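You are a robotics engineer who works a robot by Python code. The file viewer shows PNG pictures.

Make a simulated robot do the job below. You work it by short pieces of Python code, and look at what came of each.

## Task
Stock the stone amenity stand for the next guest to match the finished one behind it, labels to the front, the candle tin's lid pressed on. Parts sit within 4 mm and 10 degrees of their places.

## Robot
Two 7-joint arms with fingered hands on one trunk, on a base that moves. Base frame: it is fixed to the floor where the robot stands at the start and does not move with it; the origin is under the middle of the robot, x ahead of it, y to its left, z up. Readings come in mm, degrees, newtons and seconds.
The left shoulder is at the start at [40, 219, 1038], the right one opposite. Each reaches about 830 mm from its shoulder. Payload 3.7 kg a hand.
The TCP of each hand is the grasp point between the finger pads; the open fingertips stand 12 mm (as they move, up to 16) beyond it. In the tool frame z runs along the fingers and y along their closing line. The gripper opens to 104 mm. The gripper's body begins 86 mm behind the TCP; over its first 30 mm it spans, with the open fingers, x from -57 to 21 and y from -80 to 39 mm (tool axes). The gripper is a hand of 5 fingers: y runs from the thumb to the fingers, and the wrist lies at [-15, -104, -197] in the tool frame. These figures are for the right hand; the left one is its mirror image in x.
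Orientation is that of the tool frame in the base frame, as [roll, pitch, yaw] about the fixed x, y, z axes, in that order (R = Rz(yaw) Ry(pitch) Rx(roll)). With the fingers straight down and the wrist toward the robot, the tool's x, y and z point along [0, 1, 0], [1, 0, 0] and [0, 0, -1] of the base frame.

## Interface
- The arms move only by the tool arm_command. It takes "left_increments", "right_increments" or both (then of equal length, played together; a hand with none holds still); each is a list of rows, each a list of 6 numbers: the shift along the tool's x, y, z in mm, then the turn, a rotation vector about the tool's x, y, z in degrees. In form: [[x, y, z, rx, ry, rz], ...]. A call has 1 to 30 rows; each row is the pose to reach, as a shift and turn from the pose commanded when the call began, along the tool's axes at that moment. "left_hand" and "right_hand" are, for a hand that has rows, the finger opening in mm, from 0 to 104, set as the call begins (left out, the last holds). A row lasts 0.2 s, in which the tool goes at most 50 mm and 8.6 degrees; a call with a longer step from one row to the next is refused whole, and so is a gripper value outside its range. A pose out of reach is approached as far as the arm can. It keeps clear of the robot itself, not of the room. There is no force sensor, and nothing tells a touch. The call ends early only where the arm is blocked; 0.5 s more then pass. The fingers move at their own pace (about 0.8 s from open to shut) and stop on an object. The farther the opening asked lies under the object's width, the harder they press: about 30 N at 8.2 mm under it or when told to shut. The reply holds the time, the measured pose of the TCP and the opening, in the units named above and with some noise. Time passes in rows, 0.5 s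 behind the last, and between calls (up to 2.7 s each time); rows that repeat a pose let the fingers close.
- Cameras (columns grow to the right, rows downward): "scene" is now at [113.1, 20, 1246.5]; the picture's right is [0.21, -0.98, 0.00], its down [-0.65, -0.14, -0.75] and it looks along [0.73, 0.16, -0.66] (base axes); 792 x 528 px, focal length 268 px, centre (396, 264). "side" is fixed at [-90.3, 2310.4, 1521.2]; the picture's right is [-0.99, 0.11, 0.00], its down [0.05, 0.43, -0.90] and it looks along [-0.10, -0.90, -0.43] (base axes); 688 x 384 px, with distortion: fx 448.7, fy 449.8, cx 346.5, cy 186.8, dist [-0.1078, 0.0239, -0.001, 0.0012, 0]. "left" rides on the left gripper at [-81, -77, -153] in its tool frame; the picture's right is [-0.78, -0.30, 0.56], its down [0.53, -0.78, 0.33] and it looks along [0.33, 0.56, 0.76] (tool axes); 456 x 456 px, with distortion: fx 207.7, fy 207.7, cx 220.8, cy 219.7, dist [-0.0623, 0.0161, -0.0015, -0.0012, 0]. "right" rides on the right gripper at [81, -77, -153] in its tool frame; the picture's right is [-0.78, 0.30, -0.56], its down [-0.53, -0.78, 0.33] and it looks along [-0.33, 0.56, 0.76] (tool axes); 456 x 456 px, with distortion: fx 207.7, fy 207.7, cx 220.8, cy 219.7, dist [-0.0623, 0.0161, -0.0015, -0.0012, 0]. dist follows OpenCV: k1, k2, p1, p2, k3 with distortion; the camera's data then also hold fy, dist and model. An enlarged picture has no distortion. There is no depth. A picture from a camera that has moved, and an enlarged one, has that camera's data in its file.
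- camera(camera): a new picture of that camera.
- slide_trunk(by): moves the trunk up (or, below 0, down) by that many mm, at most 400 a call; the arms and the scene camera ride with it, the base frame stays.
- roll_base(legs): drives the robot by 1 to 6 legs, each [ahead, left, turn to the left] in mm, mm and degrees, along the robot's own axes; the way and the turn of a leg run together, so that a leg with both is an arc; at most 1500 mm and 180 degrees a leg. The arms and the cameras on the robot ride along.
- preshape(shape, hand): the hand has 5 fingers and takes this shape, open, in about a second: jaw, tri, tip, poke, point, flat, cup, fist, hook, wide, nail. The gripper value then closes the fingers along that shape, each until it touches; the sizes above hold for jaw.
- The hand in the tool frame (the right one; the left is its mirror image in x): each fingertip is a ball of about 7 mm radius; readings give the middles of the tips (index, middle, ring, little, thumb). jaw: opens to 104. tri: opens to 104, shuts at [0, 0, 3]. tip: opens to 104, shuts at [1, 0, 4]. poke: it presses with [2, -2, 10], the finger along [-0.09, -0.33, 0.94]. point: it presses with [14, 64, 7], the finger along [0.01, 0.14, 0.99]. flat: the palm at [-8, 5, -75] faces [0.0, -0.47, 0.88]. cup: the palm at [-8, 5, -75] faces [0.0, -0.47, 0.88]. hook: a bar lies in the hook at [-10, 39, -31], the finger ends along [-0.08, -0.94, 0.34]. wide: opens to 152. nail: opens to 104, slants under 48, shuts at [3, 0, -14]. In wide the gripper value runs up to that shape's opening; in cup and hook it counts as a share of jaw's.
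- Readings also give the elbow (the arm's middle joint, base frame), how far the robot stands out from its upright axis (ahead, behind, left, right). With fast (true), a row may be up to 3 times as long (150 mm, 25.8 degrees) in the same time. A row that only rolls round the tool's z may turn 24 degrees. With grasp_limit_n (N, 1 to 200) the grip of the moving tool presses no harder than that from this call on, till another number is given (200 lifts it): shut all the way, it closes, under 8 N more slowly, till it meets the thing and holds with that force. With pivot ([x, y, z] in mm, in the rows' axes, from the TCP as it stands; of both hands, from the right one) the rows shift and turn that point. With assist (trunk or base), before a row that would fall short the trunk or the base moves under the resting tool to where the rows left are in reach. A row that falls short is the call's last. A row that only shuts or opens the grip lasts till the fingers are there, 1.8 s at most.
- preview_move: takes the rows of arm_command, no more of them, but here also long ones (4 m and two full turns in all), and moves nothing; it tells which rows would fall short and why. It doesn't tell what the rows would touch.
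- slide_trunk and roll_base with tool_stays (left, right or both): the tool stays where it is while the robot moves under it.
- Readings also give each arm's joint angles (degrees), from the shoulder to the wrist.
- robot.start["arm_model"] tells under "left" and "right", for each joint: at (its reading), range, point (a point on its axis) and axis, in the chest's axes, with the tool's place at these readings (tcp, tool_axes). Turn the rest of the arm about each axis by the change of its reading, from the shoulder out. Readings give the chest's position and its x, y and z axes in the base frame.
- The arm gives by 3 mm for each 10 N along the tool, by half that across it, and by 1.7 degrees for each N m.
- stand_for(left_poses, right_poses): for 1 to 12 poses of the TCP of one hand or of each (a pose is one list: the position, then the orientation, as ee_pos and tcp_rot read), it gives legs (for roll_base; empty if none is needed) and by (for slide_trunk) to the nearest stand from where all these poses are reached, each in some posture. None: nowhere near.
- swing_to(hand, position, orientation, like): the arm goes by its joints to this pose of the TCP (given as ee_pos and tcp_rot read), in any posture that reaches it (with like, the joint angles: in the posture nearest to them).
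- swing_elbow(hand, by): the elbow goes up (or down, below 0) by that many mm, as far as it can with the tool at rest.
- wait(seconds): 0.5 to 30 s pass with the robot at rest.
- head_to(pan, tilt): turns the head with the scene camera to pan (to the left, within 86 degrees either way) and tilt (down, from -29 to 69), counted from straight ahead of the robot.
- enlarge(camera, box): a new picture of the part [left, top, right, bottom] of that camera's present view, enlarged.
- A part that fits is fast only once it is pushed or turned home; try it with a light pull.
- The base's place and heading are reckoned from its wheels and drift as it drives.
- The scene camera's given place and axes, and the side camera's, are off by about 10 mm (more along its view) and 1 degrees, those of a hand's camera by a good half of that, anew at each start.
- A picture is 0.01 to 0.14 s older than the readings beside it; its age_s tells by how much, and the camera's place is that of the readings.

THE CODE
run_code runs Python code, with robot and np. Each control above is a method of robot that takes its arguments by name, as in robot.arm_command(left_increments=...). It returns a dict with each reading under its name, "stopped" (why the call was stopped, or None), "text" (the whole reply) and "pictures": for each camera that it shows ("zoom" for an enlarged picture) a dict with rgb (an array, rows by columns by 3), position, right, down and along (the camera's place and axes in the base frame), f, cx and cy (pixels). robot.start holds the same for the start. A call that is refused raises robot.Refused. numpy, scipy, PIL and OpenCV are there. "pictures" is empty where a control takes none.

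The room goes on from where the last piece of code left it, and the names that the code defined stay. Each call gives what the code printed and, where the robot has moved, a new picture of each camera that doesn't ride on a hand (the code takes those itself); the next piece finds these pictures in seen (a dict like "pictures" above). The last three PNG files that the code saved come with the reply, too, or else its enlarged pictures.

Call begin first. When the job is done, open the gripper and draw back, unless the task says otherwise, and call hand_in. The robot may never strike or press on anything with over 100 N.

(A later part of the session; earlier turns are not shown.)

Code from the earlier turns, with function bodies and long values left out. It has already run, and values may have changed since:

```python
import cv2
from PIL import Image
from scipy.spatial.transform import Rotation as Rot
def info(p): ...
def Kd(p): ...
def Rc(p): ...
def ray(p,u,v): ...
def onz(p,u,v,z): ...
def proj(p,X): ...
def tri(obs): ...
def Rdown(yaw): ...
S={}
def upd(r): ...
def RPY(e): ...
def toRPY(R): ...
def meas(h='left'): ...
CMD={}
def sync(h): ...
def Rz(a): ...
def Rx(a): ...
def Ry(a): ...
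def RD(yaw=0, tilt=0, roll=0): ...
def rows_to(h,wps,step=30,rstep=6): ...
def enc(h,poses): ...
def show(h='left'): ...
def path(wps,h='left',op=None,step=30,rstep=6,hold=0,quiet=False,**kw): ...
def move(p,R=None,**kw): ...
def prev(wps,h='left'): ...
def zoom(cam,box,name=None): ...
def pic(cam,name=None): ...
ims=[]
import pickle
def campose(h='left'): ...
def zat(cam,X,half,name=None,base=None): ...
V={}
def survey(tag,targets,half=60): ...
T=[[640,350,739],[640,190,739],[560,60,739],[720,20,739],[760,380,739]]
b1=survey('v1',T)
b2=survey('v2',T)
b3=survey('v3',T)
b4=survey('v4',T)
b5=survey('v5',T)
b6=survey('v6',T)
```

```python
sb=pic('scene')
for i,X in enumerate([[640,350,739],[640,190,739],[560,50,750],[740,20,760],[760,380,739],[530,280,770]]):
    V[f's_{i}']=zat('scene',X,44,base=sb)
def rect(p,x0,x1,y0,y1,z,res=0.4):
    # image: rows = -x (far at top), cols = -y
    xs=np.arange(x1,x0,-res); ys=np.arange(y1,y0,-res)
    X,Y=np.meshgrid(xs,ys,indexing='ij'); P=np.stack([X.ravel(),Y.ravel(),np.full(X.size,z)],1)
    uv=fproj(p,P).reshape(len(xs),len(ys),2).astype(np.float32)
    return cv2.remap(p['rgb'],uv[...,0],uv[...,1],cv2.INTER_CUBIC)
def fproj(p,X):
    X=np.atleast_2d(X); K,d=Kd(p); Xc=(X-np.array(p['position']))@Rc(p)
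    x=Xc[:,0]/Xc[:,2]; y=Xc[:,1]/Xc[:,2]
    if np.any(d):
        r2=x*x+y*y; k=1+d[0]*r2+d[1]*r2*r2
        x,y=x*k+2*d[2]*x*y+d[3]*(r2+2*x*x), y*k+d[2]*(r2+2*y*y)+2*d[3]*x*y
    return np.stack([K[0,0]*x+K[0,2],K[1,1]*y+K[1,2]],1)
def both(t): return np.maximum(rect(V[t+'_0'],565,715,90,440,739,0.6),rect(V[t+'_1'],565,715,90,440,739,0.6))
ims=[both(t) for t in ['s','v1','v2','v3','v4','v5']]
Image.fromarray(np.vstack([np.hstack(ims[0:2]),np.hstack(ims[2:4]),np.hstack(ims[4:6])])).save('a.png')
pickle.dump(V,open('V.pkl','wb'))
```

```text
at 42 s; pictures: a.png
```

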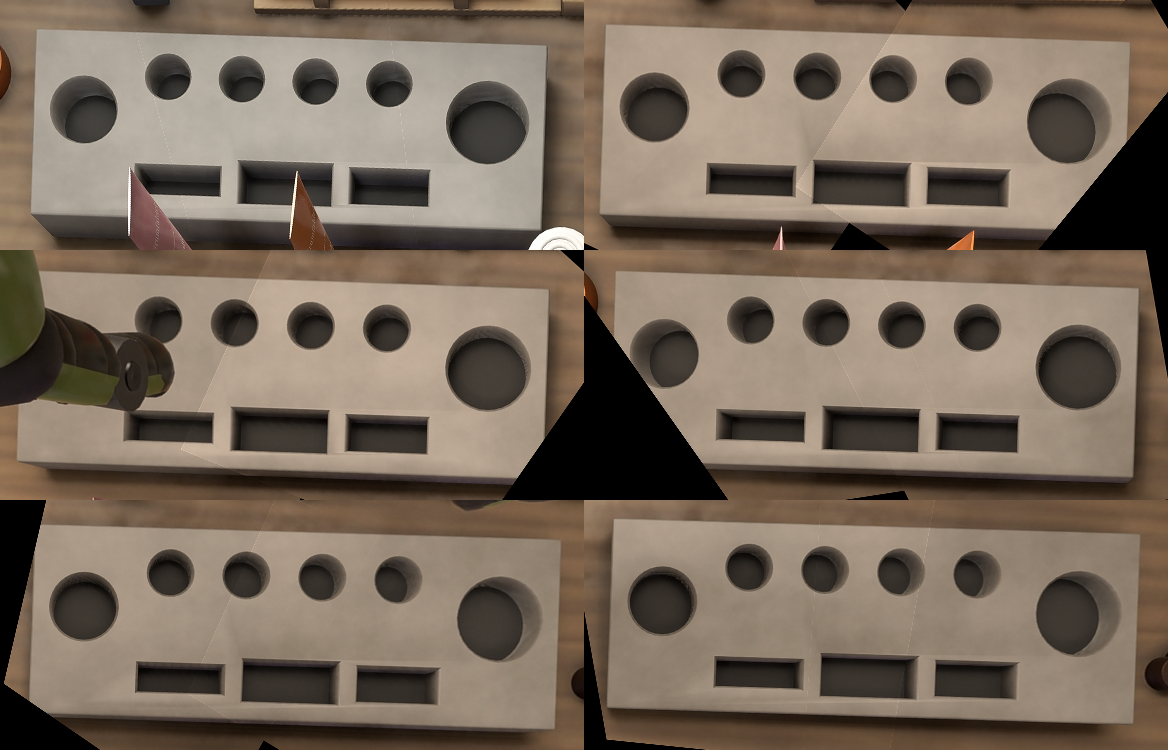

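```python
sync('left')
move([600,400,960],RD(-30))
sync('left')
R1=Ry(-25)@RD(-20)   # fingers lean forward
print(R1[:,2])
move([620,330,950],R1)
b7=survey('v7',T)
sync('left')
R2=Rx(-28)@RD(-45); print(R2[:,2])
move([660,280,940],R2)
b8=survey('v8',T)
sync('left')
R3=Ry(15)@Rx(10)@RD(-50); print(R3[:,2])
move([640,360,930],R3)
b9=survey('v9',T)
Image.fromarray(np.hstack([b7['rgb'],b8['rgb'],b9['rgb']])).save('a.png')
```

```text
t 44.0 left pos [600.4, 398.4, 959.0] rot [179.8, -0.1, 60.3] open 29.7 q [-28.6, 105.8, 45.9, 122.5, 100.9, -60.0, 15.8] elbow [292.7, 649.9, 1120.3] chest [190.3, 128.2, 1037.7]
   err [ 0.4 -1.6 -1. ] [-0.  -0.2  0.3]
[ 0.4  0.  -0.9]
t 45.7 left pos [618.8, 329.5, 950.6] rot [156.4, -8.4, 71.5] open 29.7 q [-38.0, 110.4, 47.5, 143.8, 45.6, -53.9, 68.9] elbow [321.3, 640.3, 1128.6] chest [190.3, 127.9, 1037.3]
   err [-1.2 -0.5  0.6] [ 0.1  0.  -0.2]
[ 0.  -0.5 -0.9]
t 48.0 left pos [660.5, 278.3, 939.3] rot [159.4, 19.4, 41.3] open 29.7 q [-59.1, 115.3, 58.5, 110.5, 136.0, -29.1, -18.7] elbow [367.0, 627.1, 1107.1] chest [192.1, 127.4, 1040.2]
   err [ 0.5 -1.7 -0.7] [-0.   0.  -0.1]
[-0.3  0.2 -1. ]
t 50.2 left pos [638.5, 360.3, 930.5] rot [-162.8, 5.3, 39.8] open 29.7 q [-46.1, 130.2, 49.2, 99.2, 126.0, -63.8, -14.5] elbow [399.7, 577.5, 1180.9] chest [192.2, 127.0, 1040.2]
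   err [-1.5  0.3  0.5] [-0.1  0.1  0.3]
at 51 s; pictures: scene, side, a.png
```

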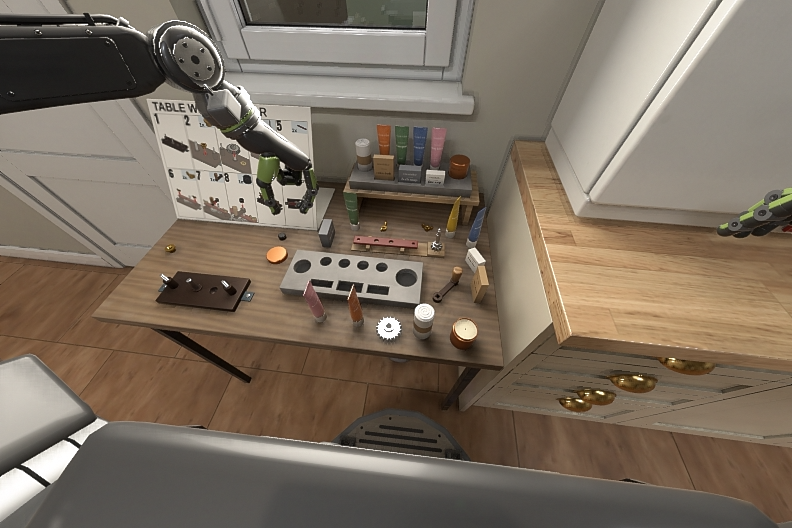

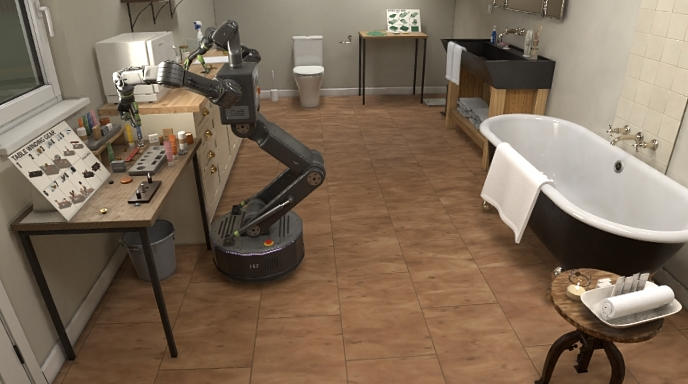

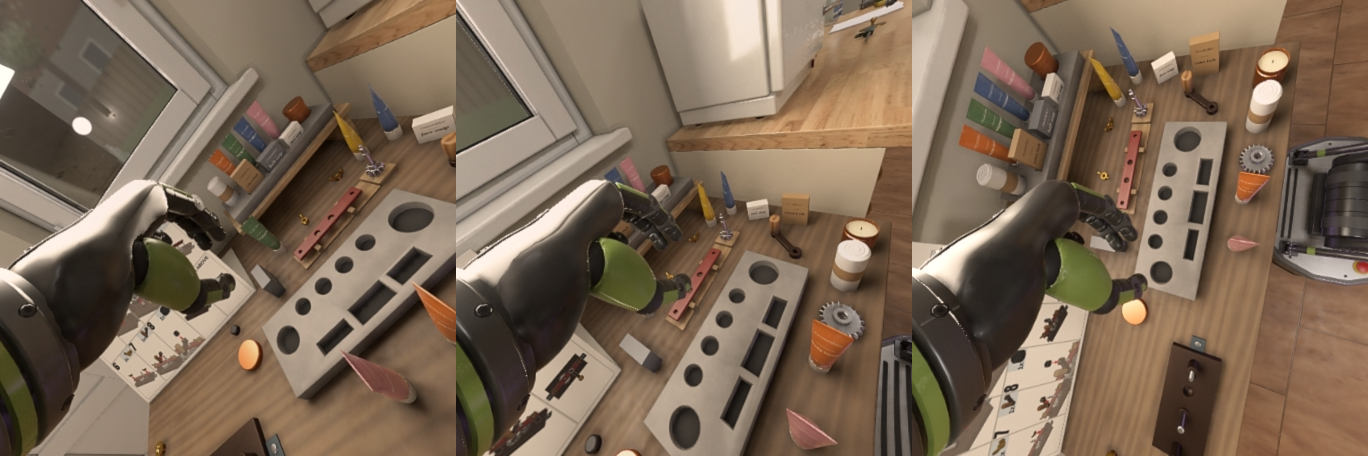

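```python
from scipy.optimize import least_squares
from scipy.ndimage import map_coordinates, gaussian_filter
pickle.dump(V,open('V.pkl','wb'))
CAL={'left':np.zeros(6),'scene':np.zeros(6),'right':np.zeros(6),'side':np.zeros(6)}
def cor(p,c=None):
    c=CAL[p['cam']] if c is None else c
    R=Rc(p); q=dict(p); q['position']=np.array(p['position'])+R@c[:3]
    R2=R@Rot.from_rotvec(c[3:],degrees=True).as_matrix(); q['right'],q['down'],q['along']=R2.T; return q
man={'s':{'tw':(83,109),'h2':(241,78),'tin':(487,122),'h4':(389,83)},'v1':{'tw':(70,107),'h2':(233,76),'tin':(486,121),'h4':(385,81)},
'v2':{'h2':(234,73),'tin':(488,118),'h4':(387,78)},'v3':{'tw':(80,104),'h2':(242,72),'tin':(494,117),'h4':(393,77)},
'v4':{'tw':(84,106),'h2':(246,75),'tin':(500,119),'h4':(398,79)},'v5':{'tw':(78,100),'h2':(241,69),'tin':(495,114),'h4':(394,74)}}
names=['tw','h2','h4','tin']; obs=[]
for t,d in man.items():
    p=V[t+'_0']
    for n,(cc,rr) in d.items(): obs.append((p,names.index(n),fproj(p,np.array([715-.6*rr,440-.6*cc,739.]))[0]))
def f(x):
    cs={'left':x[:6],'scene':x[6:12]}; P=np.c_[x[13:].reshape(4,2),np.full(4,x[12])]; res=[]
    for p,i,uv in obs:
        res+=list((fproj(cor(p,cs[p['cam']]),P[i])[0]-uv)/p['f']*400/0.7)
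    return np.r_[res,x[:3]/4,x[3:6]/.5,x[6:9]/8,x[9:12]/.8]
x0=np.r_[np.zeros(12),739,655,393,673,295,670,203,646,143]
so=least_squares(f,x0); print(np.round(so.x,2), np.sqrt(np.mean(so.fun[:-12]**2))*.7)
CAL['left']=so.x[:6].copy();CAL['scene']=so.x[6:12].copy(); z0=so.x[12]
def both(t,z): return np.maximum(rect(cor(V[t+'_0']),565,715,90,440,z,0.6),rect(cor(V[t+'_1']),565,715,90,440,z,0.6))
ims=[both(t,z0) for t in ['s','v5','v6','v7','v8','v9']]
Image.fromarray(np.vstack([np.hstack(ims[0:2]),np.hstack(ims[2:4]),np.hstack(ims[4:6])])).save('a.png')
```

```text
[  4.2   0.4  -0.6  -0.1   0.3   0.1   4.5   1.7 -14.3  -0.2  -0.1   0.1 734.3 648.6 393.6 667.4 295.6 664.3 203.8 640.1 142.8] 0.64209462970439
at 51 s; pictures: a.png
```

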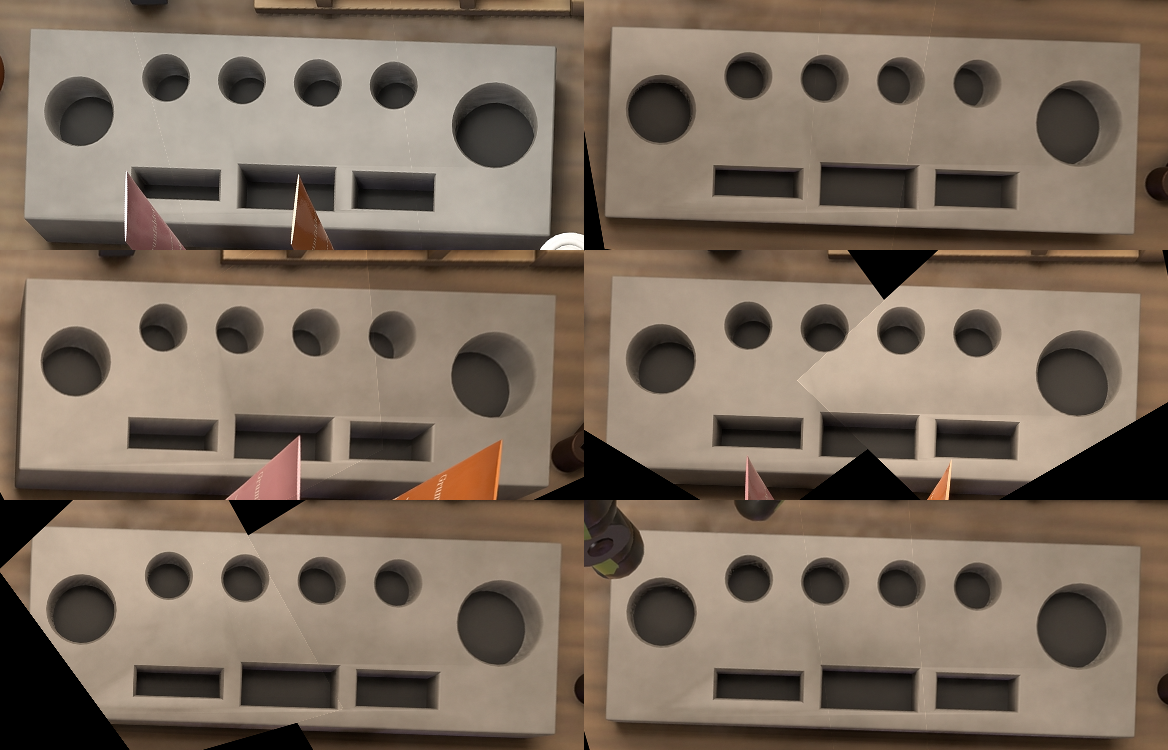

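```python
from scipy.signal import find_peaks
def px2(c,r): return np.array([715-.6*r,440-.6*c])
th0=-np.degrees(np.arctan2(15,528))
O=np.array([640.,268.])
def loc(P,th): return (np.array(P)-O)@Rz(th)[:2,:2]
circ={'tw':(77,110,34),'h1':(164,76,23),'h2':(240,78,23),'h3':(317,80,23),'h4':(393,83,23),'tin':(495,123,42)}
slots={'cot':(173,182,44,15),'bath':(285,186,49,21),'face':(392,189,42,17.5),'out':(290,131,264,94)}
m0=[th0,z0]
for n,(c_,r_,rad) in circ.items(): m0+=[*loc(px2(c_,r_),th0),rad*.6]
for n,(c_,r_,hw,hh) in slots.items(): m0+=[*loc(px2(c_,r_),th0),hh*.6,hw*.6]
m0=np.array(m0)
def contour(m):
    th,z=m[:2]; P=[];N=[];sg=[]
    for i in range(6):
        a_,b_,r_=m[2+3*i:5+3*i]; t=np.linspace(0,2*np.pi,32,endpoint=False); n=np.c_[np.cos(t),np.sin(t)]
        P.append([a_,b_]+r_*n);N.append(n)
    for i in range(4):
        a_,b_,ha,hb=m[20+4*i:24+4*i]; s_=1 if i<3 else -1
        for e in(1,-1):
            t=np.linspace(-.85,.85,10 if i<3 else 30); P.append(np.c_[np.full(len(t),a_+e*ha),b_+t*hb]);N.append(np.tile([e*s_,0],(len(t),1)))
            t=np.linspace(-.7,.7,5 if i<3 else 12); P.append(np.c_[a_+t*ha,np.full(len(t),b_+e*hb)]);N.append(np.tile([0,e*s_],(len(t),1)))
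    P=np.vstack(P);N=np.vstack(N); R=Rz(th)[:2,:2]
    return np.c_[P@R.T+O,np.full(len(P),z)],np.c_[N@R.T,np.zeros(len(P))]   # N points into the bright top face
def edges(p,m,w):
    q=cor(p); P,N=contour(m); s_=np.arange(-w-1,w+1.01,0.1)
    g=gaussian_filter(np.log(p['rgb'].astype(float).mean(2)+10),0.8); H,W=g.shape
    X=P[:,None]+s_[None,:,None]*N[:,None]; uv=fproj(q,X.reshape(-1,3)).reshape(len(P),len(s_),2)
    ok=(uv[...,0].min(1)>2)&(uv[...,0].max(1)<W-3)&(uv[...,1].min(1)>2)&(uv[...,1].max(1)<H-3)
    out=[]
    for i in np.where(ok)[0]:
        pr=map_coordinates(g,[uv[i,:,1],uv[i,:,0]],order=3,prefilter=False); d=np.gradient(pr,0.1)
        pk,_=find_peaks(d,height=0.10); pk=[k for k in pk if abs(s_[k])<=w]
        if not pk: continue
        k=pk[-1]
        if np.abs(d[min(k+12,len(d)-1):]).max()>0.12: continue
        out.append((i,uv[i,k]))
    return np.array([o[0] for o in out],int),np.array([o[1] for o in out])
keys=[k for k in V if k.endswith('_0') or k.endswith('_1')]
m=m0.copy()
tags=sorted(set(k.split('_')[0] for k in keys if k[0]=='v'))
for w in(3,2,1.5):
    E={k:edges(V[k],m,w) for k in keys}; E={k:e for k,e in E.items() if len(e[0])>20}
    def resid(x,full=False):
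        cs={'left':x[:6],'scene':x[6:12]}; mm=x[12:]; P,N=contour(mm); res={}
        for k,(idx,uv) in E.items():
            q=cor(V[k],cs[V[k]['cam']]); d=np.c_[(uv-[q['cx'],q['cy']])/q['f'],np.ones(len(uv))]@Rc(q).T
            X=q['position']+d*((mm[1]-q['position'][2])/d[:,2])[:,None]
            res[k]=((X-P[idx])*N[idx]).sum(1)
        if full: return res
        return np.r_[np.concatenate(list(res.values()))/0.4,x[:3]/4*3,x[3:6]/.5*3,x[6:9]/8*3,x[9:12]/.8*3]
    so=least_squares(resid,np.r_[CAL['left'],CAL['scene'],m],loss='soft_l1')
    CAL['left']=so.x[:6].copy();CAL['scene']=so.x[6:12].copy();m=so.x[12:].copy()
    print(w,np.round(so.x[:14],2).tolist())
print({k:(len(v),round(float(np.sqrt(np.median(v**2))),2)) for k,v in resid(so.x,True).items()})
R2=Rz(m[0])[:2,:2]; HOLE={}
for i,n in enumerate(circ): HOLE[n]=R2@m[2+3*i:4+3*i]+O; print(n,HOLE[n],'dia',round(2*m[4+3*i],1), m[2+3*i:4+3*i])
for i,n in enumerate(slots): HOLE[n]=R2@m[20+4*i:22+4*i]+O; print(n,HOLE[n],'size',2*m[22+4*i:24+4*i], m[20+4*i:22+4*i])
```

```text
3 [2.11, 0.2, -2.92, -0.18, 0.41, 0.02, 4.1, -1.88, -21.1, -0.38, -0.05, 0.05, -1.88, 735.63]
2 [1.94, -0.04, -3.12, -0.21, 0.41, 0.03, 4.31, -2.03, -21.38, -0.39, -0.07, 0.06, -1.88, 735.71]
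1.5 [1.9, -0.07, -3.19, -0.21, 0.42, 0.03, 4.75, -2.0, -21.52, -0.39, -0.1, 0.06, -1.88, 735.66]
{'v1_0': (150, 0.8), 'v1_1': (132, 0.8), 'v2_0': (135, 0.49), 'v2_1': (134, 0.35), 'v3_0': (144, 0.51), 'v3_1': (136, 0.6), 'v4_0': (167, 0.2), 'v4_1': (175, 0.31), 'v5_0': (158, 0.58), 'v5_1': (170, 0.75), 'v6_0': (173, 0.24), 'v6_1': (182, 0.3), 's_0': (221, 0.1), 's_1': (210, 0.1), 'v7_0': (159, 0.49), 'v7_1': (144, 0.44), 'v8_0': (139, 0.7), 'v8_1': (170, 0.69), 'v9_0': (156, 0.22), 'v9_1': (158, 0.15)}
tw [648.7 394.9] dia 42.0 [  4.6 127.1]
h1 [669.  342.2] dia 28.6 [26.6 75.1]
h2 [667.6 296.2] dia 28.7 [26.6 29. ]
h3 [665.9 250.2] dia 28.8 [ 26.5 -16.9]
h4 [664.5 204.2] dia 28.8 [ 26.6 -62.9]
tin [640.5 142.9] dia 51.6 [   4.6 -125. ]
cot [605.1 336.2] size [18.6 54.4] [-37.1  67.1]
bath [602.9 269.6] size [26.5 58.4] [-37.1   0.4]
face [600.8 204.7] size [22.6 49.6] [-37.1 -64.5]
out [636.3 266.9] size [114.8 318.7] [-3.7 -1.2]
at 51 s; pictures: none, as the robot has not moved
```

```python
ZS=m[1]; TH=m[0]
def sheet(ks,name,cols=3):
    ims=[]
    for k in ks:
        im=(V[k] if isinstance(k,str) else k)['rgb']; 
        ims.append(im)
    while len(ims)%cols: ims.append(np.zeros_like(ims[0]))
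    Image.fromarray(np.vstack([np.hstack(ims[i:i+cols]) for i in range(0,len(ims),cols)])).save(name+'.png')
print(list(V))
sheet(['v2_3','v3_3','v8_3'],'a'); sheet(['v4_4','v5_4','v8_4'],'b'); Image.fromarray(V['s_3']['rgb']).save('c.png')
```

```text
['v1', 'v1_0', 'v1_1', 'v1_4', 'v2', 'v2_0', 'v2_1', 'v2_2', 'v2_3', 'v2_4', 'v3', 'v3_0', 'v3_1', 'v3_2', 'v3_3', 'v3_4', 'v4', 'v4_0', 'v4_1', 'v4_2', 'v4_3', 'v4_4', 'v5', 'v5_0', 'v5_1', 'v5_2', 'v5_3', 'v5_4', 'v6', 'v6_0', 'v6_1', 'v6_2', 'v6_3', 'v6_4', 's_0', 's_1', 's_2', 's_3', 's_4', 's_5', 'v7', 'v7_0', 'v7_1', 'v7_3', 'v7_4', 'v8', 'v8_0', 'v8_1', 'v8_2', 'v8_3', 'v8_4', 'v9', 'v9_0', 'v9_1', 'v9_2', 'v9_3', 'v9_4']
at 51 s; pictures: a.png, b.png, c.png
```

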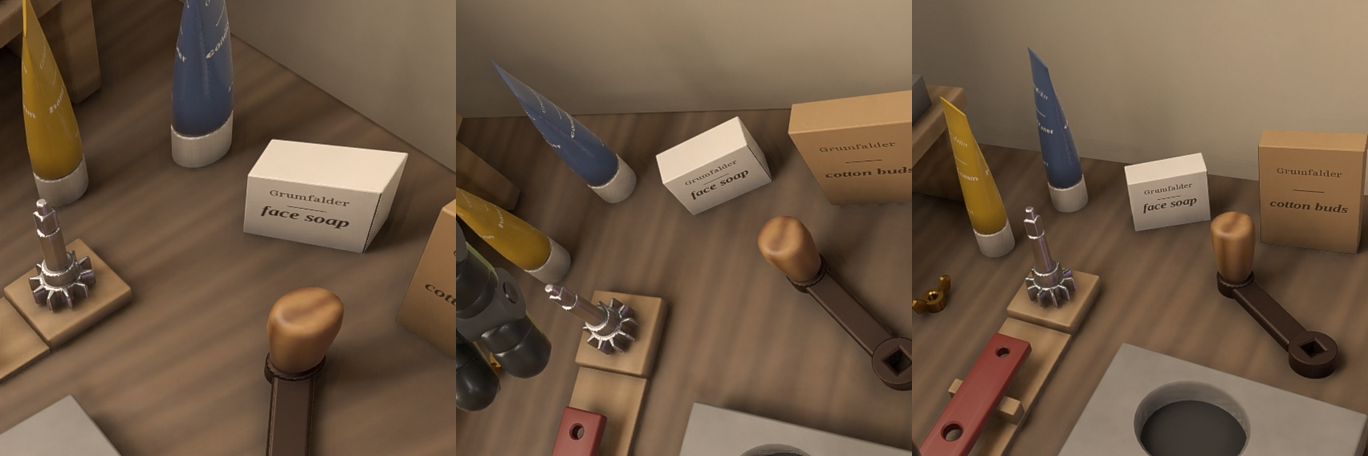

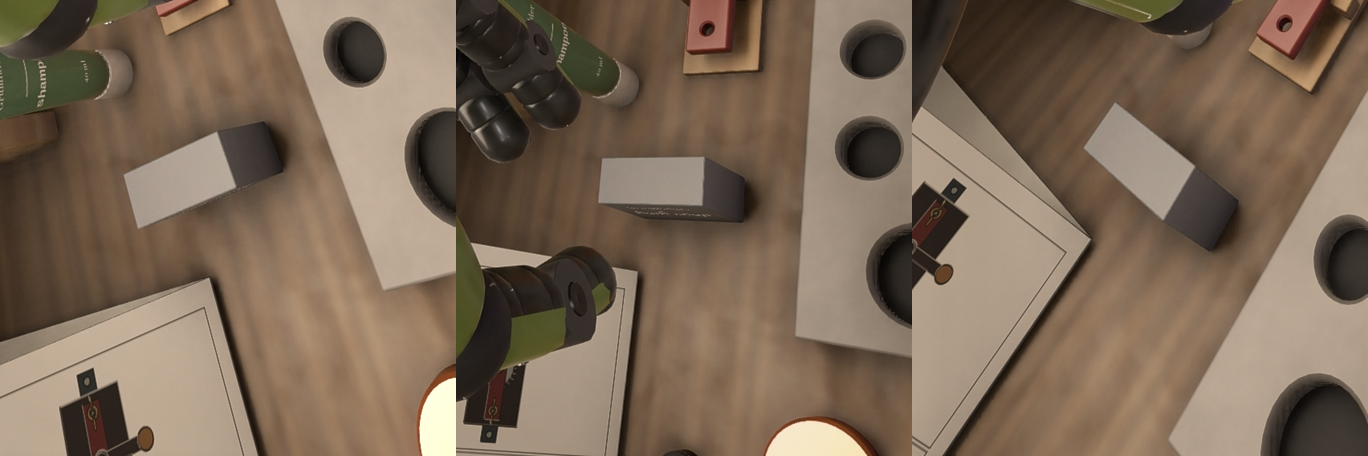

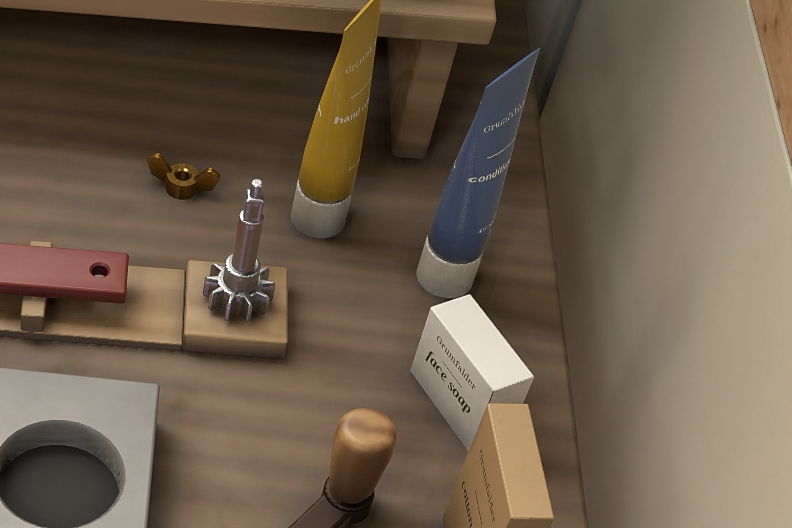

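```python
def T3(*a):
    X,e=tri([(cor(V[k] if isinstance(k,str) else k),u,v) for k,u,v in a]); return X,e
bath={'A':[(124,175),(145,158),(204,102)],'B':[(218,131),(249,157),(285,167)],'C':[(235,188),(247,205),(253,221)],'D':[(139,228),(143,204),(172,148)],'B_':[(265,121),(289,177),(327,201)],'C_':[(284,174),(288,222),(301,252)]}
def corners(d,ks):
    out={}
    for n,l in d.items():
        X,e=T3(*[(k,*uv) for k,uv in zip(ks,l) if uv]); out[n]=X; print(n,X,e)
    return out
cb=corners(bath,['v4_4','v5_4','v8_4'])
face={'A':[(247,175),(207,183),(431,307)],'B':[(382,193),(291,144),(494,391)],'C':[(408,153),(281,117),(533,377)],'D':[(271,139),(200,156),(469,295)],'A_':[(244,233),(238,214),(412,371)],'B_':[(362,252),(316,179),None]}
cf=corners(face,['v2_3','v3_3','s_3'])
def boxinfo(c):
    ctr=(c['A']+c['B']+c['C']+c['D'])/4; u=(c['A']-c['B']+c['D']-c['C'])/2; w=(c['A']-c['D']+c['B']-c['C'])/2
    print('ctr',ctr,'len',np.linalg.norm(u).round(1),'thick',np.linalg.norm(w).round(1),'dir',np.degrees(np.arctan2(u[1],u[0])).round(1)); return ctr
boxinfo(cb);boxinfo(cf)
sheet(['v2_2','v3_2','v8_2'],'a'); Image.fromarray(V['s_2']['rgb']).save('b.png'); Image.fromarray(V['s_5']['rgb']).save('c.png')
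```

```text
A [796.  351.8 751.7] [1.0, 0.6, 0.3]
B [738.8 350.8 752.1] [0.6, 0.3, 0.3]
C [737.7 373.5 753.8] [0.7, 0.2, 0.4]
D [795.1 374.6 751.4] [0.5, 0.3, 0.8]
B_ [737.1 350.9 705.6] [0.8, 0.2, 0.6]
C_ [737.4 373.8 703.2] [1.5, 0.5, 0.9]
A [727.2  -2.3 750. ] [0.9, 1.3, 0.4]
B [685.  -23.6 751.1] [0.9, 1.2, 0.3]
C [694.  -39.8 750.7] [1.3, 1.5, 0.2]
D [735.8 -18.5 749.8] [1.3, 1.4, 0.1]
A_ [726.7  -2.7 708.5] [0.5, 1.1, 0.6]
B_ [656.4   9.4 777.4] [0.2, 0.2]
ctr [766.9 362.7 752.2] len 57.3 thick 22.8 dir 1.0
ctr [710.5 -21.  750.4] len 47.2 thick 18.4 dir 26.9
at 51 s; pictures: a.png, b.png, c.png
```

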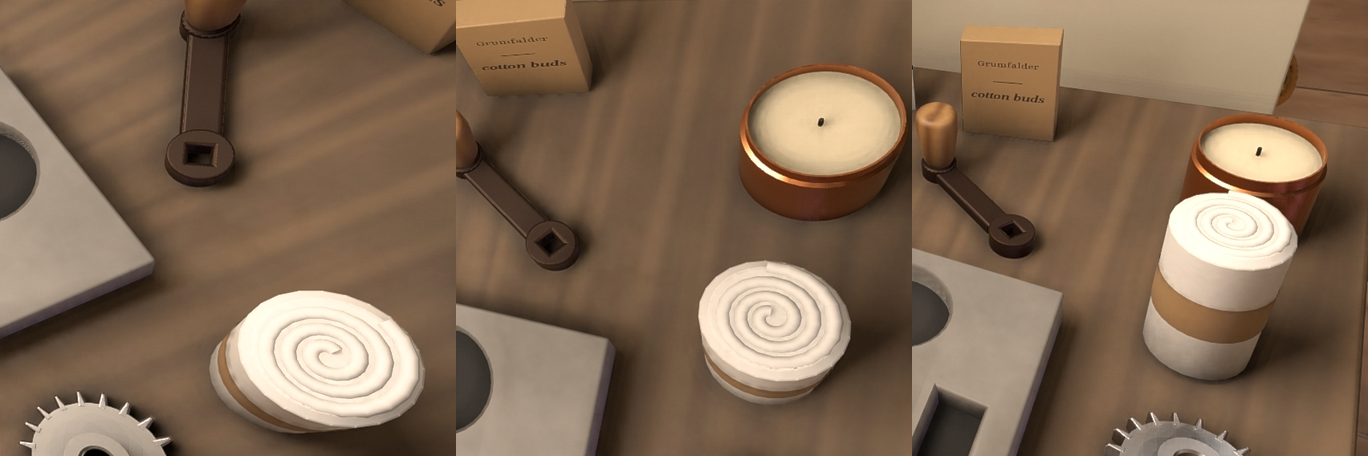

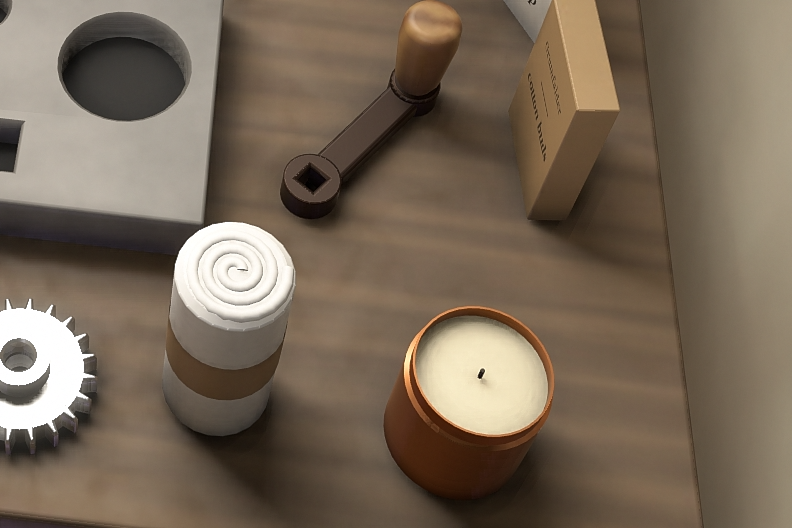

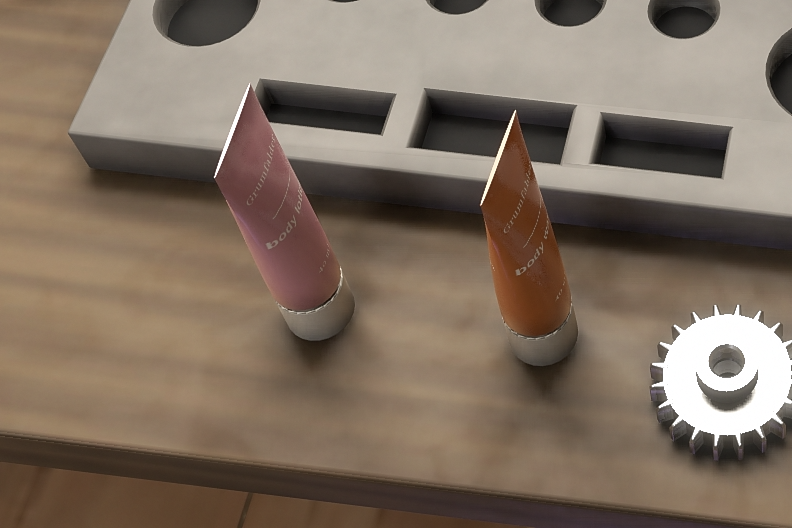

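```python
def draw(p,polys,name=None,scale=1,cols=None):
    q=cor(p); im=cv2.resize(p['rgb'],None,fx=scale,fy=scale,interpolation=cv2.INTER_CUBIC).copy()
    for i,P in enumerate(polys):
        uv=(fproj(q,np.array(P,float))+0.5)*scale-0.5
        col=(cols[i] if cols else (0,255,0))
        if len(uv)==1: cv2.circle(im,tuple(np.round(uv[0]*16).astype(int).tolist()),40,col,1,cv2.LINE_AA,4)
        else: cv2.polylines(im,[np.round(uv*16).astype(np.int32)],False,col,1,cv2.LINE_AA,4)
    if name: Image.fromarray(im).save(name+'.png')
    return im
def circle(c,r,z,n=48):
    t=np.linspace(0,2*np.pi,n+1); return np.c_[c[0]+r*np.cos(t),c[1]+r*np.sin(t),np.full(n+1,z)]
def rectp(c,sa,sb,z,th):
    R=Rz(th)[:2,:2]; P=np.array([[1,1],[1,-1],[-1,-1],[-1,1],[1,1]])*[sa/2,sb/2]; return np.c_[P@R.T+c[:2],np.full(5,z)]
DIA={n:2*m[4+3*i] for i,n in enumerate(circ)}; SZ={n:2*m[22+4*i:24+4*i] for i,n in enumerate(slots)}
# floor depth : contrast across far rim of the floor
for k in ['s_0','s_1']:
    q=cor(V[k]); g=gaussian_filter(V[k]['rgb'].astype(float).mean(2),0.7)
    for n in HOLE:
        if n=='out': continue
        ds=np.arange(4,30,0.25); pr=[]
        for d in ds:
            if n in DIA:
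                a0=np.arctan2(*(HOLE[n]-q['position'][:2])[::-1]); t=a0+np.linspace(-.5,.5,9); P=np.c_[HOLE[n][0]+DIA[n]/2*np.cos(t),HOLE[n][1]+DIA[n]/2*np.sin(t),np.full(9,ZS-d)]
            else:
                P=np.c_[np.c_[np.full(9,SZ[n][0]/2),np.linspace(-10,10,9)]@Rz(TH)[:2,:2].T+HOLE[n],np.full(9,ZS-d)]
            uv=fproj(q,P); pr.append(map_coordinates(g,[uv[:,1],uv[:,0]],order=1).mean())
        dd=np.gradient(pr); print(k,n,ds[np.argmin(dd)],round(dd.min(),1))
# table height from stand's vertical edges
cr=rectp(HOLE['out'],*SZ['out'],ZS,TH)
def zon(p,u,v,xy):
    o,w=ray(cor(p),u,v); t=((np.array(xy[:2])-o[:2])@w[:2])/(w[:2]@w[:2]); X=o+t*w; return round(X[2],1),round(np.linalg.norm(X[:2]-xy[:2]),1)
print('table',zon(V['s_5'],92,169,cr[3]),zon(V['s_5'],69,133,cr[3]))
cot={'A':[(49,41),None,None],'B':[(151,42),(121,28),(576,111)],'C':[(151,29),None,(619,111)],'B_':[(142,141),(136,93),(528,219)],'A_':[(51,133),(31,95),None]}
print(T3(('v8_2',151,42),('s_2',576,111)),T3(('v8_2',151,29),('s_2',619,111)),T3(('v8_2',142,141),('v3_2',136,93),('s_2',528,219)))
print('A',T3(('v8_2',49,41),('s_3',490,404),('v3_3',333,134)),'D',T3(('v8_2',51,27),('s_3',528,405),('v3_3',335,104)))
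print('wick',T3(('v8_2',347,148),('v3_2',365,119),('s_2',482,369)))
print('towel',T3(('v8_2',322,223),('v3_2',316,316),('s_2',238,269),('v2_2',330,352)))
```

```text
s_0 tw 16.5 -5.0
s_0 h1 16.5 -3.9
s_0 h2 16.75 -3.5
s_0 h3 16.75 -5.1
s_0 h4 4.75 -4.8
s_0 tin 4.0 0.0
s_0 cot 17.0 -2.5
s_0 bath 10.25 -2.6
s_0 face 17.25 -1.7
s_1 tw 4.0 0.0
s_1 h1 16.5 -3.0
s_1 h2 16.75 -4.3
s_1 h3 16.75 -4.8
s_1 h4 17.0 -4.8
s_1 tin 17.0 -7.2
s_1 cot 17.0 -2.1
s_1 bath 10.25 -2.6
s_1 face 5.75 -1.8
table (np.float64(708.8), np.float64(0.3)) (np.float64(734.8), np.float64(0.3))
(array([600.2, -13.1, 788.9]), [0.8, 0.8]) (array([603.2, -28.4, 786.1]), [0.5, 0.5]) (array([600.4, -12.4, 713. ]), [1.0, 2.0, 1.3])
A (array([650.9, -10.1, 785.3]), [0.6, 1.2, 1.7]) D (array([653.5, -24.9, 783.9]), [0.9, 0.5, 1.0])
wick (array([514.3,  19.3, 762.5]), [0.8, 1.2, 0.7])
towel (array([522.7, 101.3, 799.7]), [0.4, 1.5, 0.8, 0.6])
at 51 s; pictures: none, as the robot has not moved
```

```python
ZT=708.5; ZF=ZS-17
def tips(h='left'):
    p,R=meas(h); return p+np.array(S[h+'_fingertips'])@R.T
def sphere(p,c,r=7):
    o=cor(p)['position']; w=(c-o)/np.linalg.norm(c-o); e1=np.cross(w,[0,0,1.]);e1/=np.linalg.norm(e1);e2=np.cross(w,e1)
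    t=np.linspace(0,2*np.pi,33); return c+r*(np.outer(np.cos(t),e1)+np.outer(np.sin(t),e2))
sync('left')
move([680,362,900],RD(-89),op=44)
upd(robot.wait(seconds=0.5))
tp=tips(); print(S['left_fingertips'])
pl=zat('left',meas()[0],60); ps=zat('scene',meas()[0],44)
i1=draw(pl,[sphere(pl,tp[i]) for i in(0,1,4)],'a',2); i2=draw(ps,[sphere(ps,tp[i]) for i in(0,1,4)],'b',1)
```

```text
t 52.7 left pos [680.3, 360.1, 900.3] rot [-179.8, -0.2, 0.8] open 42.9 q [-61.6, 129.1, 57.7, 84.3, 143.3, -67.2, -71.1] elbow [427.4, 581.4, 1130.2] chest [192.1, 128.1, 1035.6]
   err [ 0.3 -1.9  0.3] [ 0.2 -0.2 -0.2]
[[-9.0, 28.6, 3.6], [8.6, 29.3, 4.0], [24.8, -7.2, -55.8], [35.4, -8.1, -62.2], [0.0, -29.7, 2.9]]
at 53 s; pictures: scene, side, a.png, b.png
```

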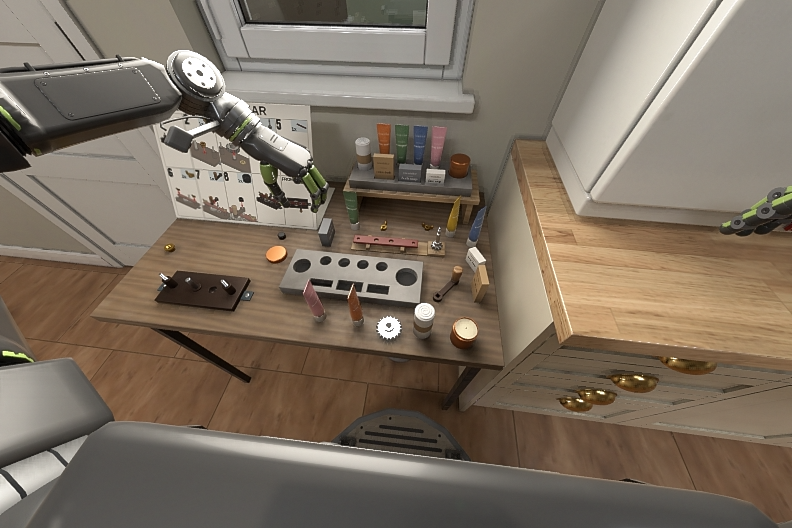

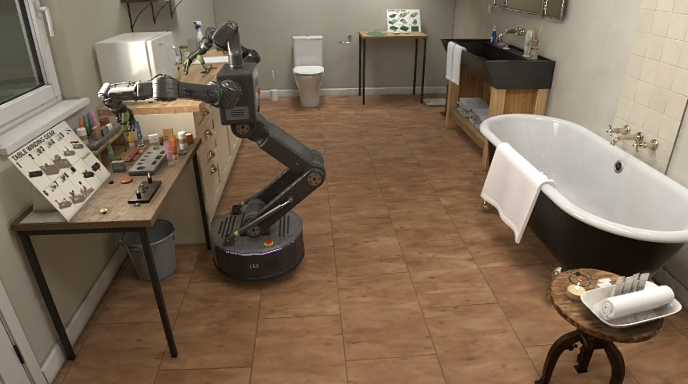

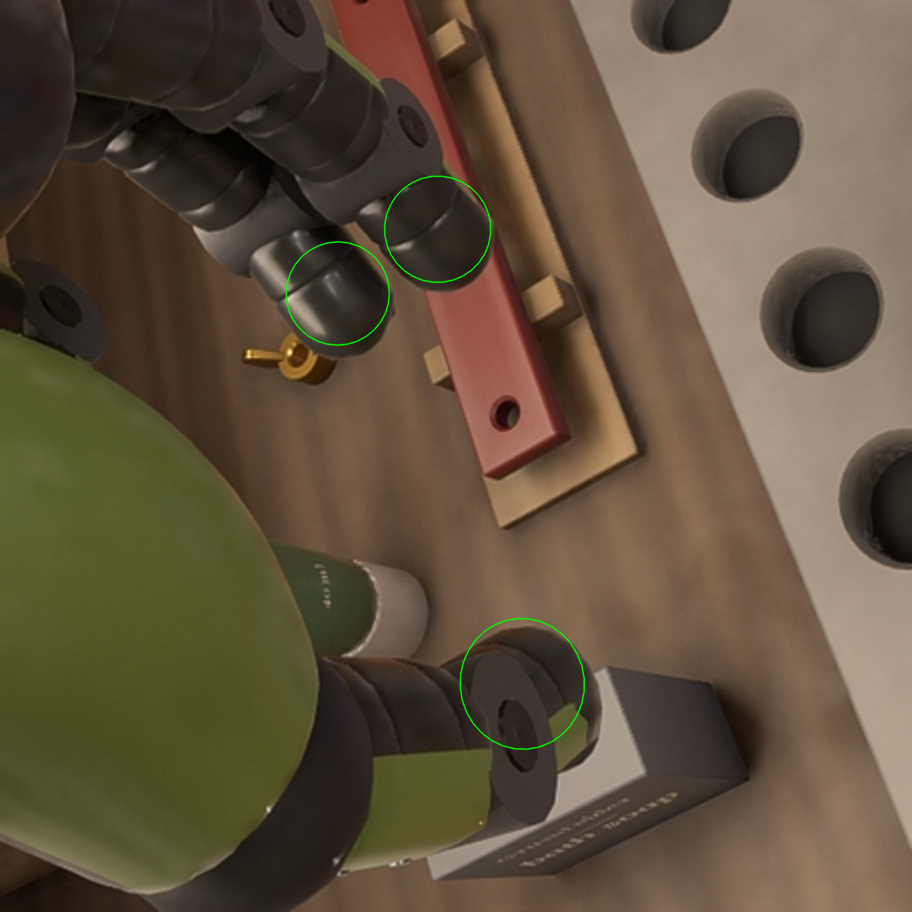

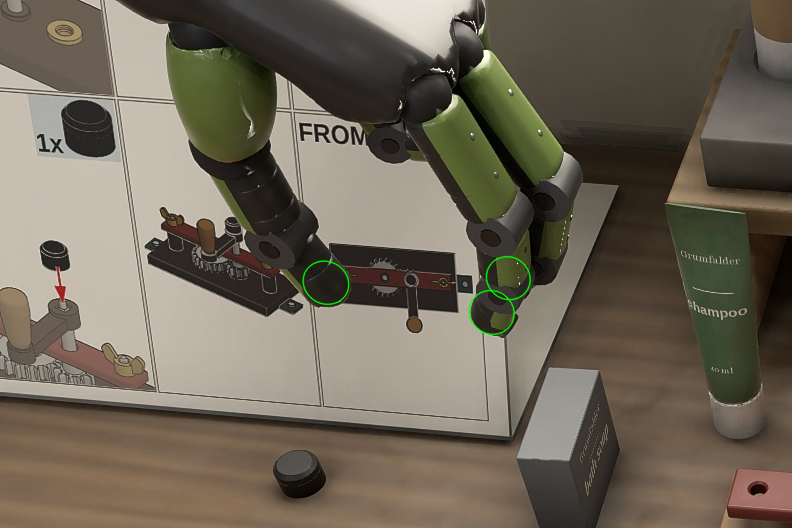

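```python
W={}
W['gs']=ps
sync('left')
move([690,380,900],RD(-30),op=44); upd(robot.wait(seconds=0.5))
W['g1']=zat('left',[815,320,770],55)
W['b1']=zat('left',[767,362,735],40)
W['gs2']=zat('scene',[800,330,760],44)
sheet([W['g1'],W['b1'],V['v7_4']],'a'); Image.fromarray(W['gs2']['rgb']).save('b.png')
```

```text
t 55.6 left pos [690.2, 379.4, 900.0] rot [-179.8, 0.0, 60.1] open 42.9 q [-35.8, 129.5, 28.1, 107.6, 112.7, -31.8, 7.2] elbow [368.5, 584.9, 1195.6] chest [191.9, 128.1, 1035.6]
   err [ 0.2 -0.6  0. ] [0.1 0.2 0.1]
at 56 s; pictures: scene, side, a.png, b.png
```

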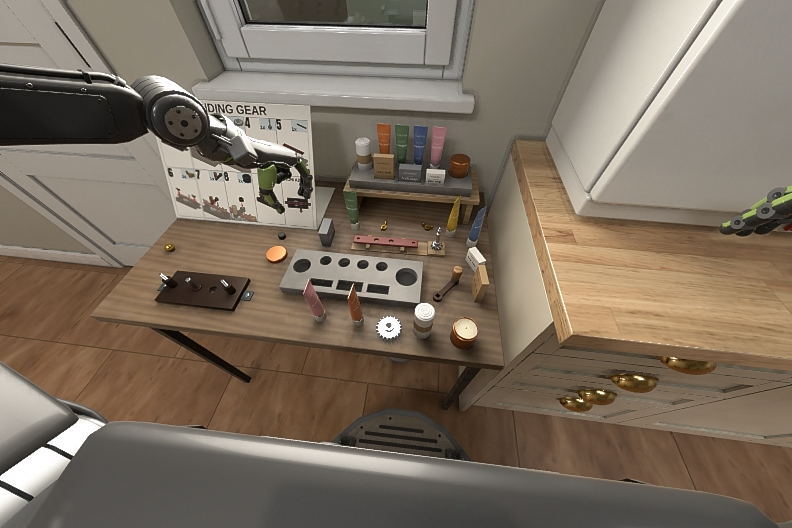

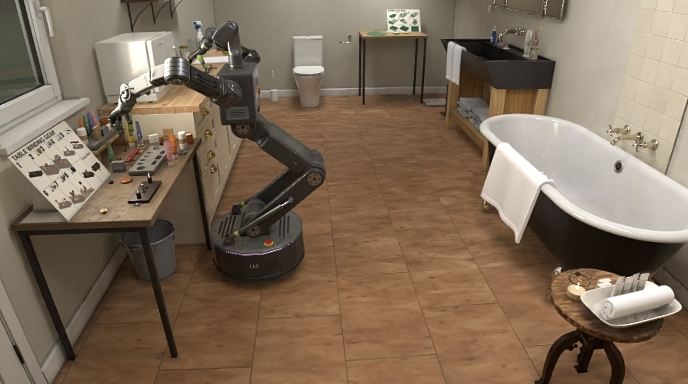

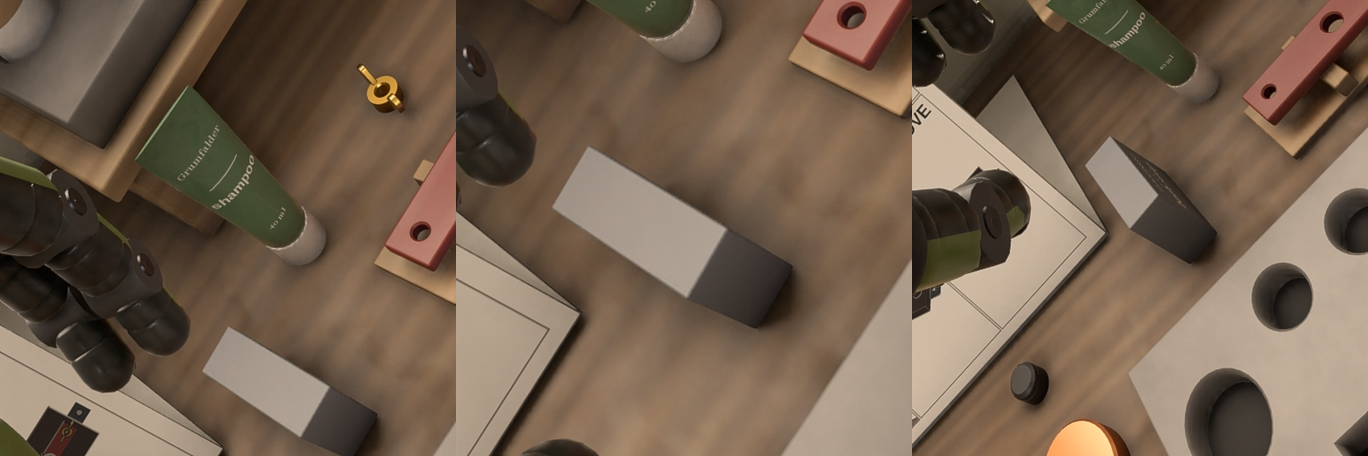

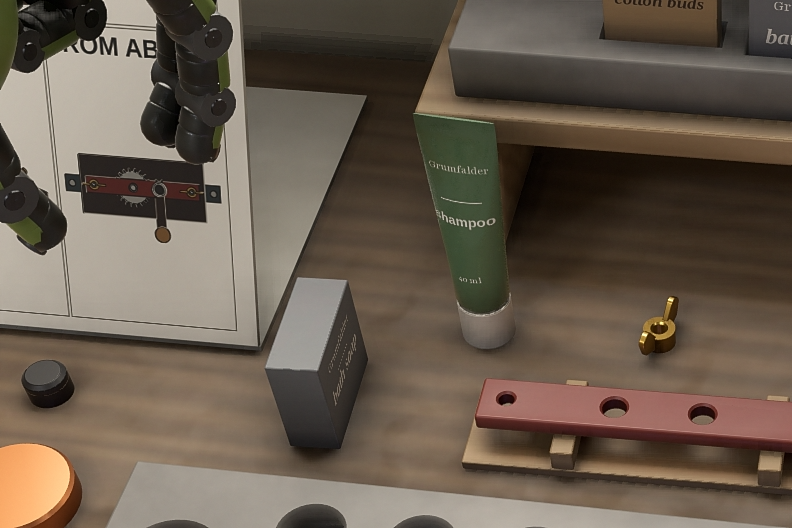

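```python
gL=T3((W['g1'],135,158),(W['gs2'],414,113)); gR=T3((W['g1'],189,85),(W['gs2'],495,122)); print(gL,gR)
# box: local x = length, y = thickness, z = up, origin at the middle of the bottom
def boxpts(d): 
    L,Tk,H=d; return np.array([[sx*L/2,sy*Tk/2,sz*H] for sz in(0,1) for sx,sy in((1,1),(-1,1),(-1,-1),(1,-1))])
BE=[(0,1,'+y','-z'),(1,2,'-x','-z'),(2,3,'-y','-z'),(3,0,'+x','-z'),(4,5,'+y','+z'),(5,6,'-x','+z'),(6,7,'-y','+z'),(7,4,'+x','+z'),(0,4,'+x','+y'),(1,5,'-x','+y'),(2,6,'-x','-y'),(3,7,'+x','-y')]
NV={'+x':[1,0,0],'-x':[-1,0,0],'+y':[0,1,0],'-y':[0,-1,0],'+z':[0,0,1],'-z':[0,0,-1]}
def boxedges(p,t,R,d):
    P=boxpts(d)@R.T+t; o=cor(p)['position']; out=[]
    for i,j,f1,f2 in BE:
        mid=(P[i]+P[j])/2
        if any((R@NV[f])@(o-mid)>0 for f in(f1,f2)): out.append((i,j))
    return P,out
def drawbox(p,t,R,d,extra=[],name=None,scale=1):
    P,e=boxedges(p,t,R,d); return draw(p,[P[[i,j]] for i,j in e]+list(extra),name,scale,cols=[(0,255,0)]*len(e)+[(255,0,255)]*len(extra))
def grad_img(p):
    if 'lab' not in p: p['lab']=gaussian_filter(np.log(p['rgb'].astype(float)+12),(0.8,0.8,0))
    return p['lab']
def find_edge(p,uv,n,w,thr=0.03):
    g=grad_img(p); H,Wd=g.shape[:2]; s_=np.arange(-w-1,w+1.01,0.25); pts=uv+np.outer(s_,n)
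    if pts.min()<1 or pts[:,0].max()>Wd-2 or pts[:,1].max()>H-2: return None
    pr=np.stack([map_coordinates(g[...,c],[pts[:,1],pts[:,0]],order=1) for c in range(3)],1)
    d=np.linalg.norm(np.gradient(gaussian_filter(pr,(2,0)),0.25,axis=0),axis=1)
    pk,_=find_peaks(d,height=thr); pk=[k for k in pk if abs(s_[k])<=w]
    if not pk: return None
    k=max(pk,key=lambda k:min(d[k],0.12)*np.exp(-0.5*(s_[k]/w)**2)); return pts[k]
def fitbox(ps,t,R,d,free=(0,1,5),freed=(),ws=(5,3,2),verbose=True,zmin=None):
    t=np.array(t,float); d=np.array(d,float); free=list(free); freed=list(freed)
    for w in ws:
        ob=[]
        for p in ps:
            q=cor(p); P,e=boxedges(p,t,R,d)
            for i,j in e:
                L=np.linalg.norm(P[i]-P[j]); ab=fproj(q,P[[i,j]]); n=(ab[1]-ab[0])[::-1]*[1,-1]; 
                if np.linalg.norm(n)<8: continue
                n/=np.linalg.norm(n)
                for a_ in np.linspace(.1,.9,max(4,int(L/3))):
                    X=P[i]+(P[j]-P[i])*a_
                    if zmin is not None and X[2]<zmin: continue
                    e_=find_edge(p,fproj(q,X)[0],n,w)
                    if e_ is not None: ob.append((q,i,j,a_,n,e_,np.linalg.norm(X-q['position'])/q['f']))
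        def unp(x):
            v=np.zeros(6); v[free]=x[:len(free)]; dd=d.copy(); dd[freed]+=x[len(free):]
            return t+v[:3],Rot.from_rotvec(v[3:],degrees=True).as_matrix()@R,dd
        groups={}
        for o_ in ob: groups.setdefault(id(o_[0]),[]).append(o_)
        G=[(g[0][0],)+tuple(np.array([o_[k] for o_ in g]) for k in range(1,7)) for g in groups.values()]
        def f(x):
            tt,RR,dd=unp(x); P=boxpts(dd)@RR.T+tt
            return np.r_[np.concatenate([((fproj(q,P[i]+(P[j]-P[i])*a_[:,None])-e_)*n).sum(1)*s_/0.25 for q,i,j,a_,n,e_,s_ in G]),x/3]
        so=least_squares(f,np.zeros(len(free)+len(freed)),loss='cauchy'); t,R,d=unp(so.x)
    if verbose: print('box t',t,'rpy',toRPY(R),'d',d,'n',len(ob),'med',np.round(np.median(np.abs(so.fun))*.25,2))
    return t,R,d
tb,Rb,db=fitbox([W['b1'],W['g1'],W['gs2'],V['v4_4'],V['v5_4'],V['v7_4'],V['v8_4']],[766.9,362.7,ZT],Rz(1),[57,23,44],free=(0,1,2,5),freed=(0,1,2))
for p in [W['b1'],W['gs2'],V['v4_4'],V['v5_4']]: fitbox([p],tb,Rb,db)
Image.fromarray(np.hstack([drawbox(W['b1'],tb,Rb,db),drawbox(W['gs2'],tb,Rb,db)[72:]])).save('a.png')
```

```text
(array([818.1, 316.9, 830.5]), [0.3, 0.3]) (array([815.4, 282.7, 829.7]), [0.3, 0.3])
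box t [763.5 363.5 709.2] rpy [0.  0.  0.8] d [55.5 22.6 49.7] n 782 med 0.19
box t [763.6 364.  709.2] rpy [0.  0.  1.5] d [55.5 22.6 49.7] n 123 med 0.08
box t [763.4 363.5 709.2] rpy [0.  0.  0.8] d [55.5 22.6 49.7] n 123 med 0.0
box t [762.6 363.2 709.2] rpy [0.  0.  0.6] d [55.5 22.6 49.7] n 118 med 0.15
box t [763.6 363.5 709.2] rpy [0.  0.  0.9] d [55.5 22.6 49.7] n 122 med 0.11
at 56 s; pictures: a.png
```

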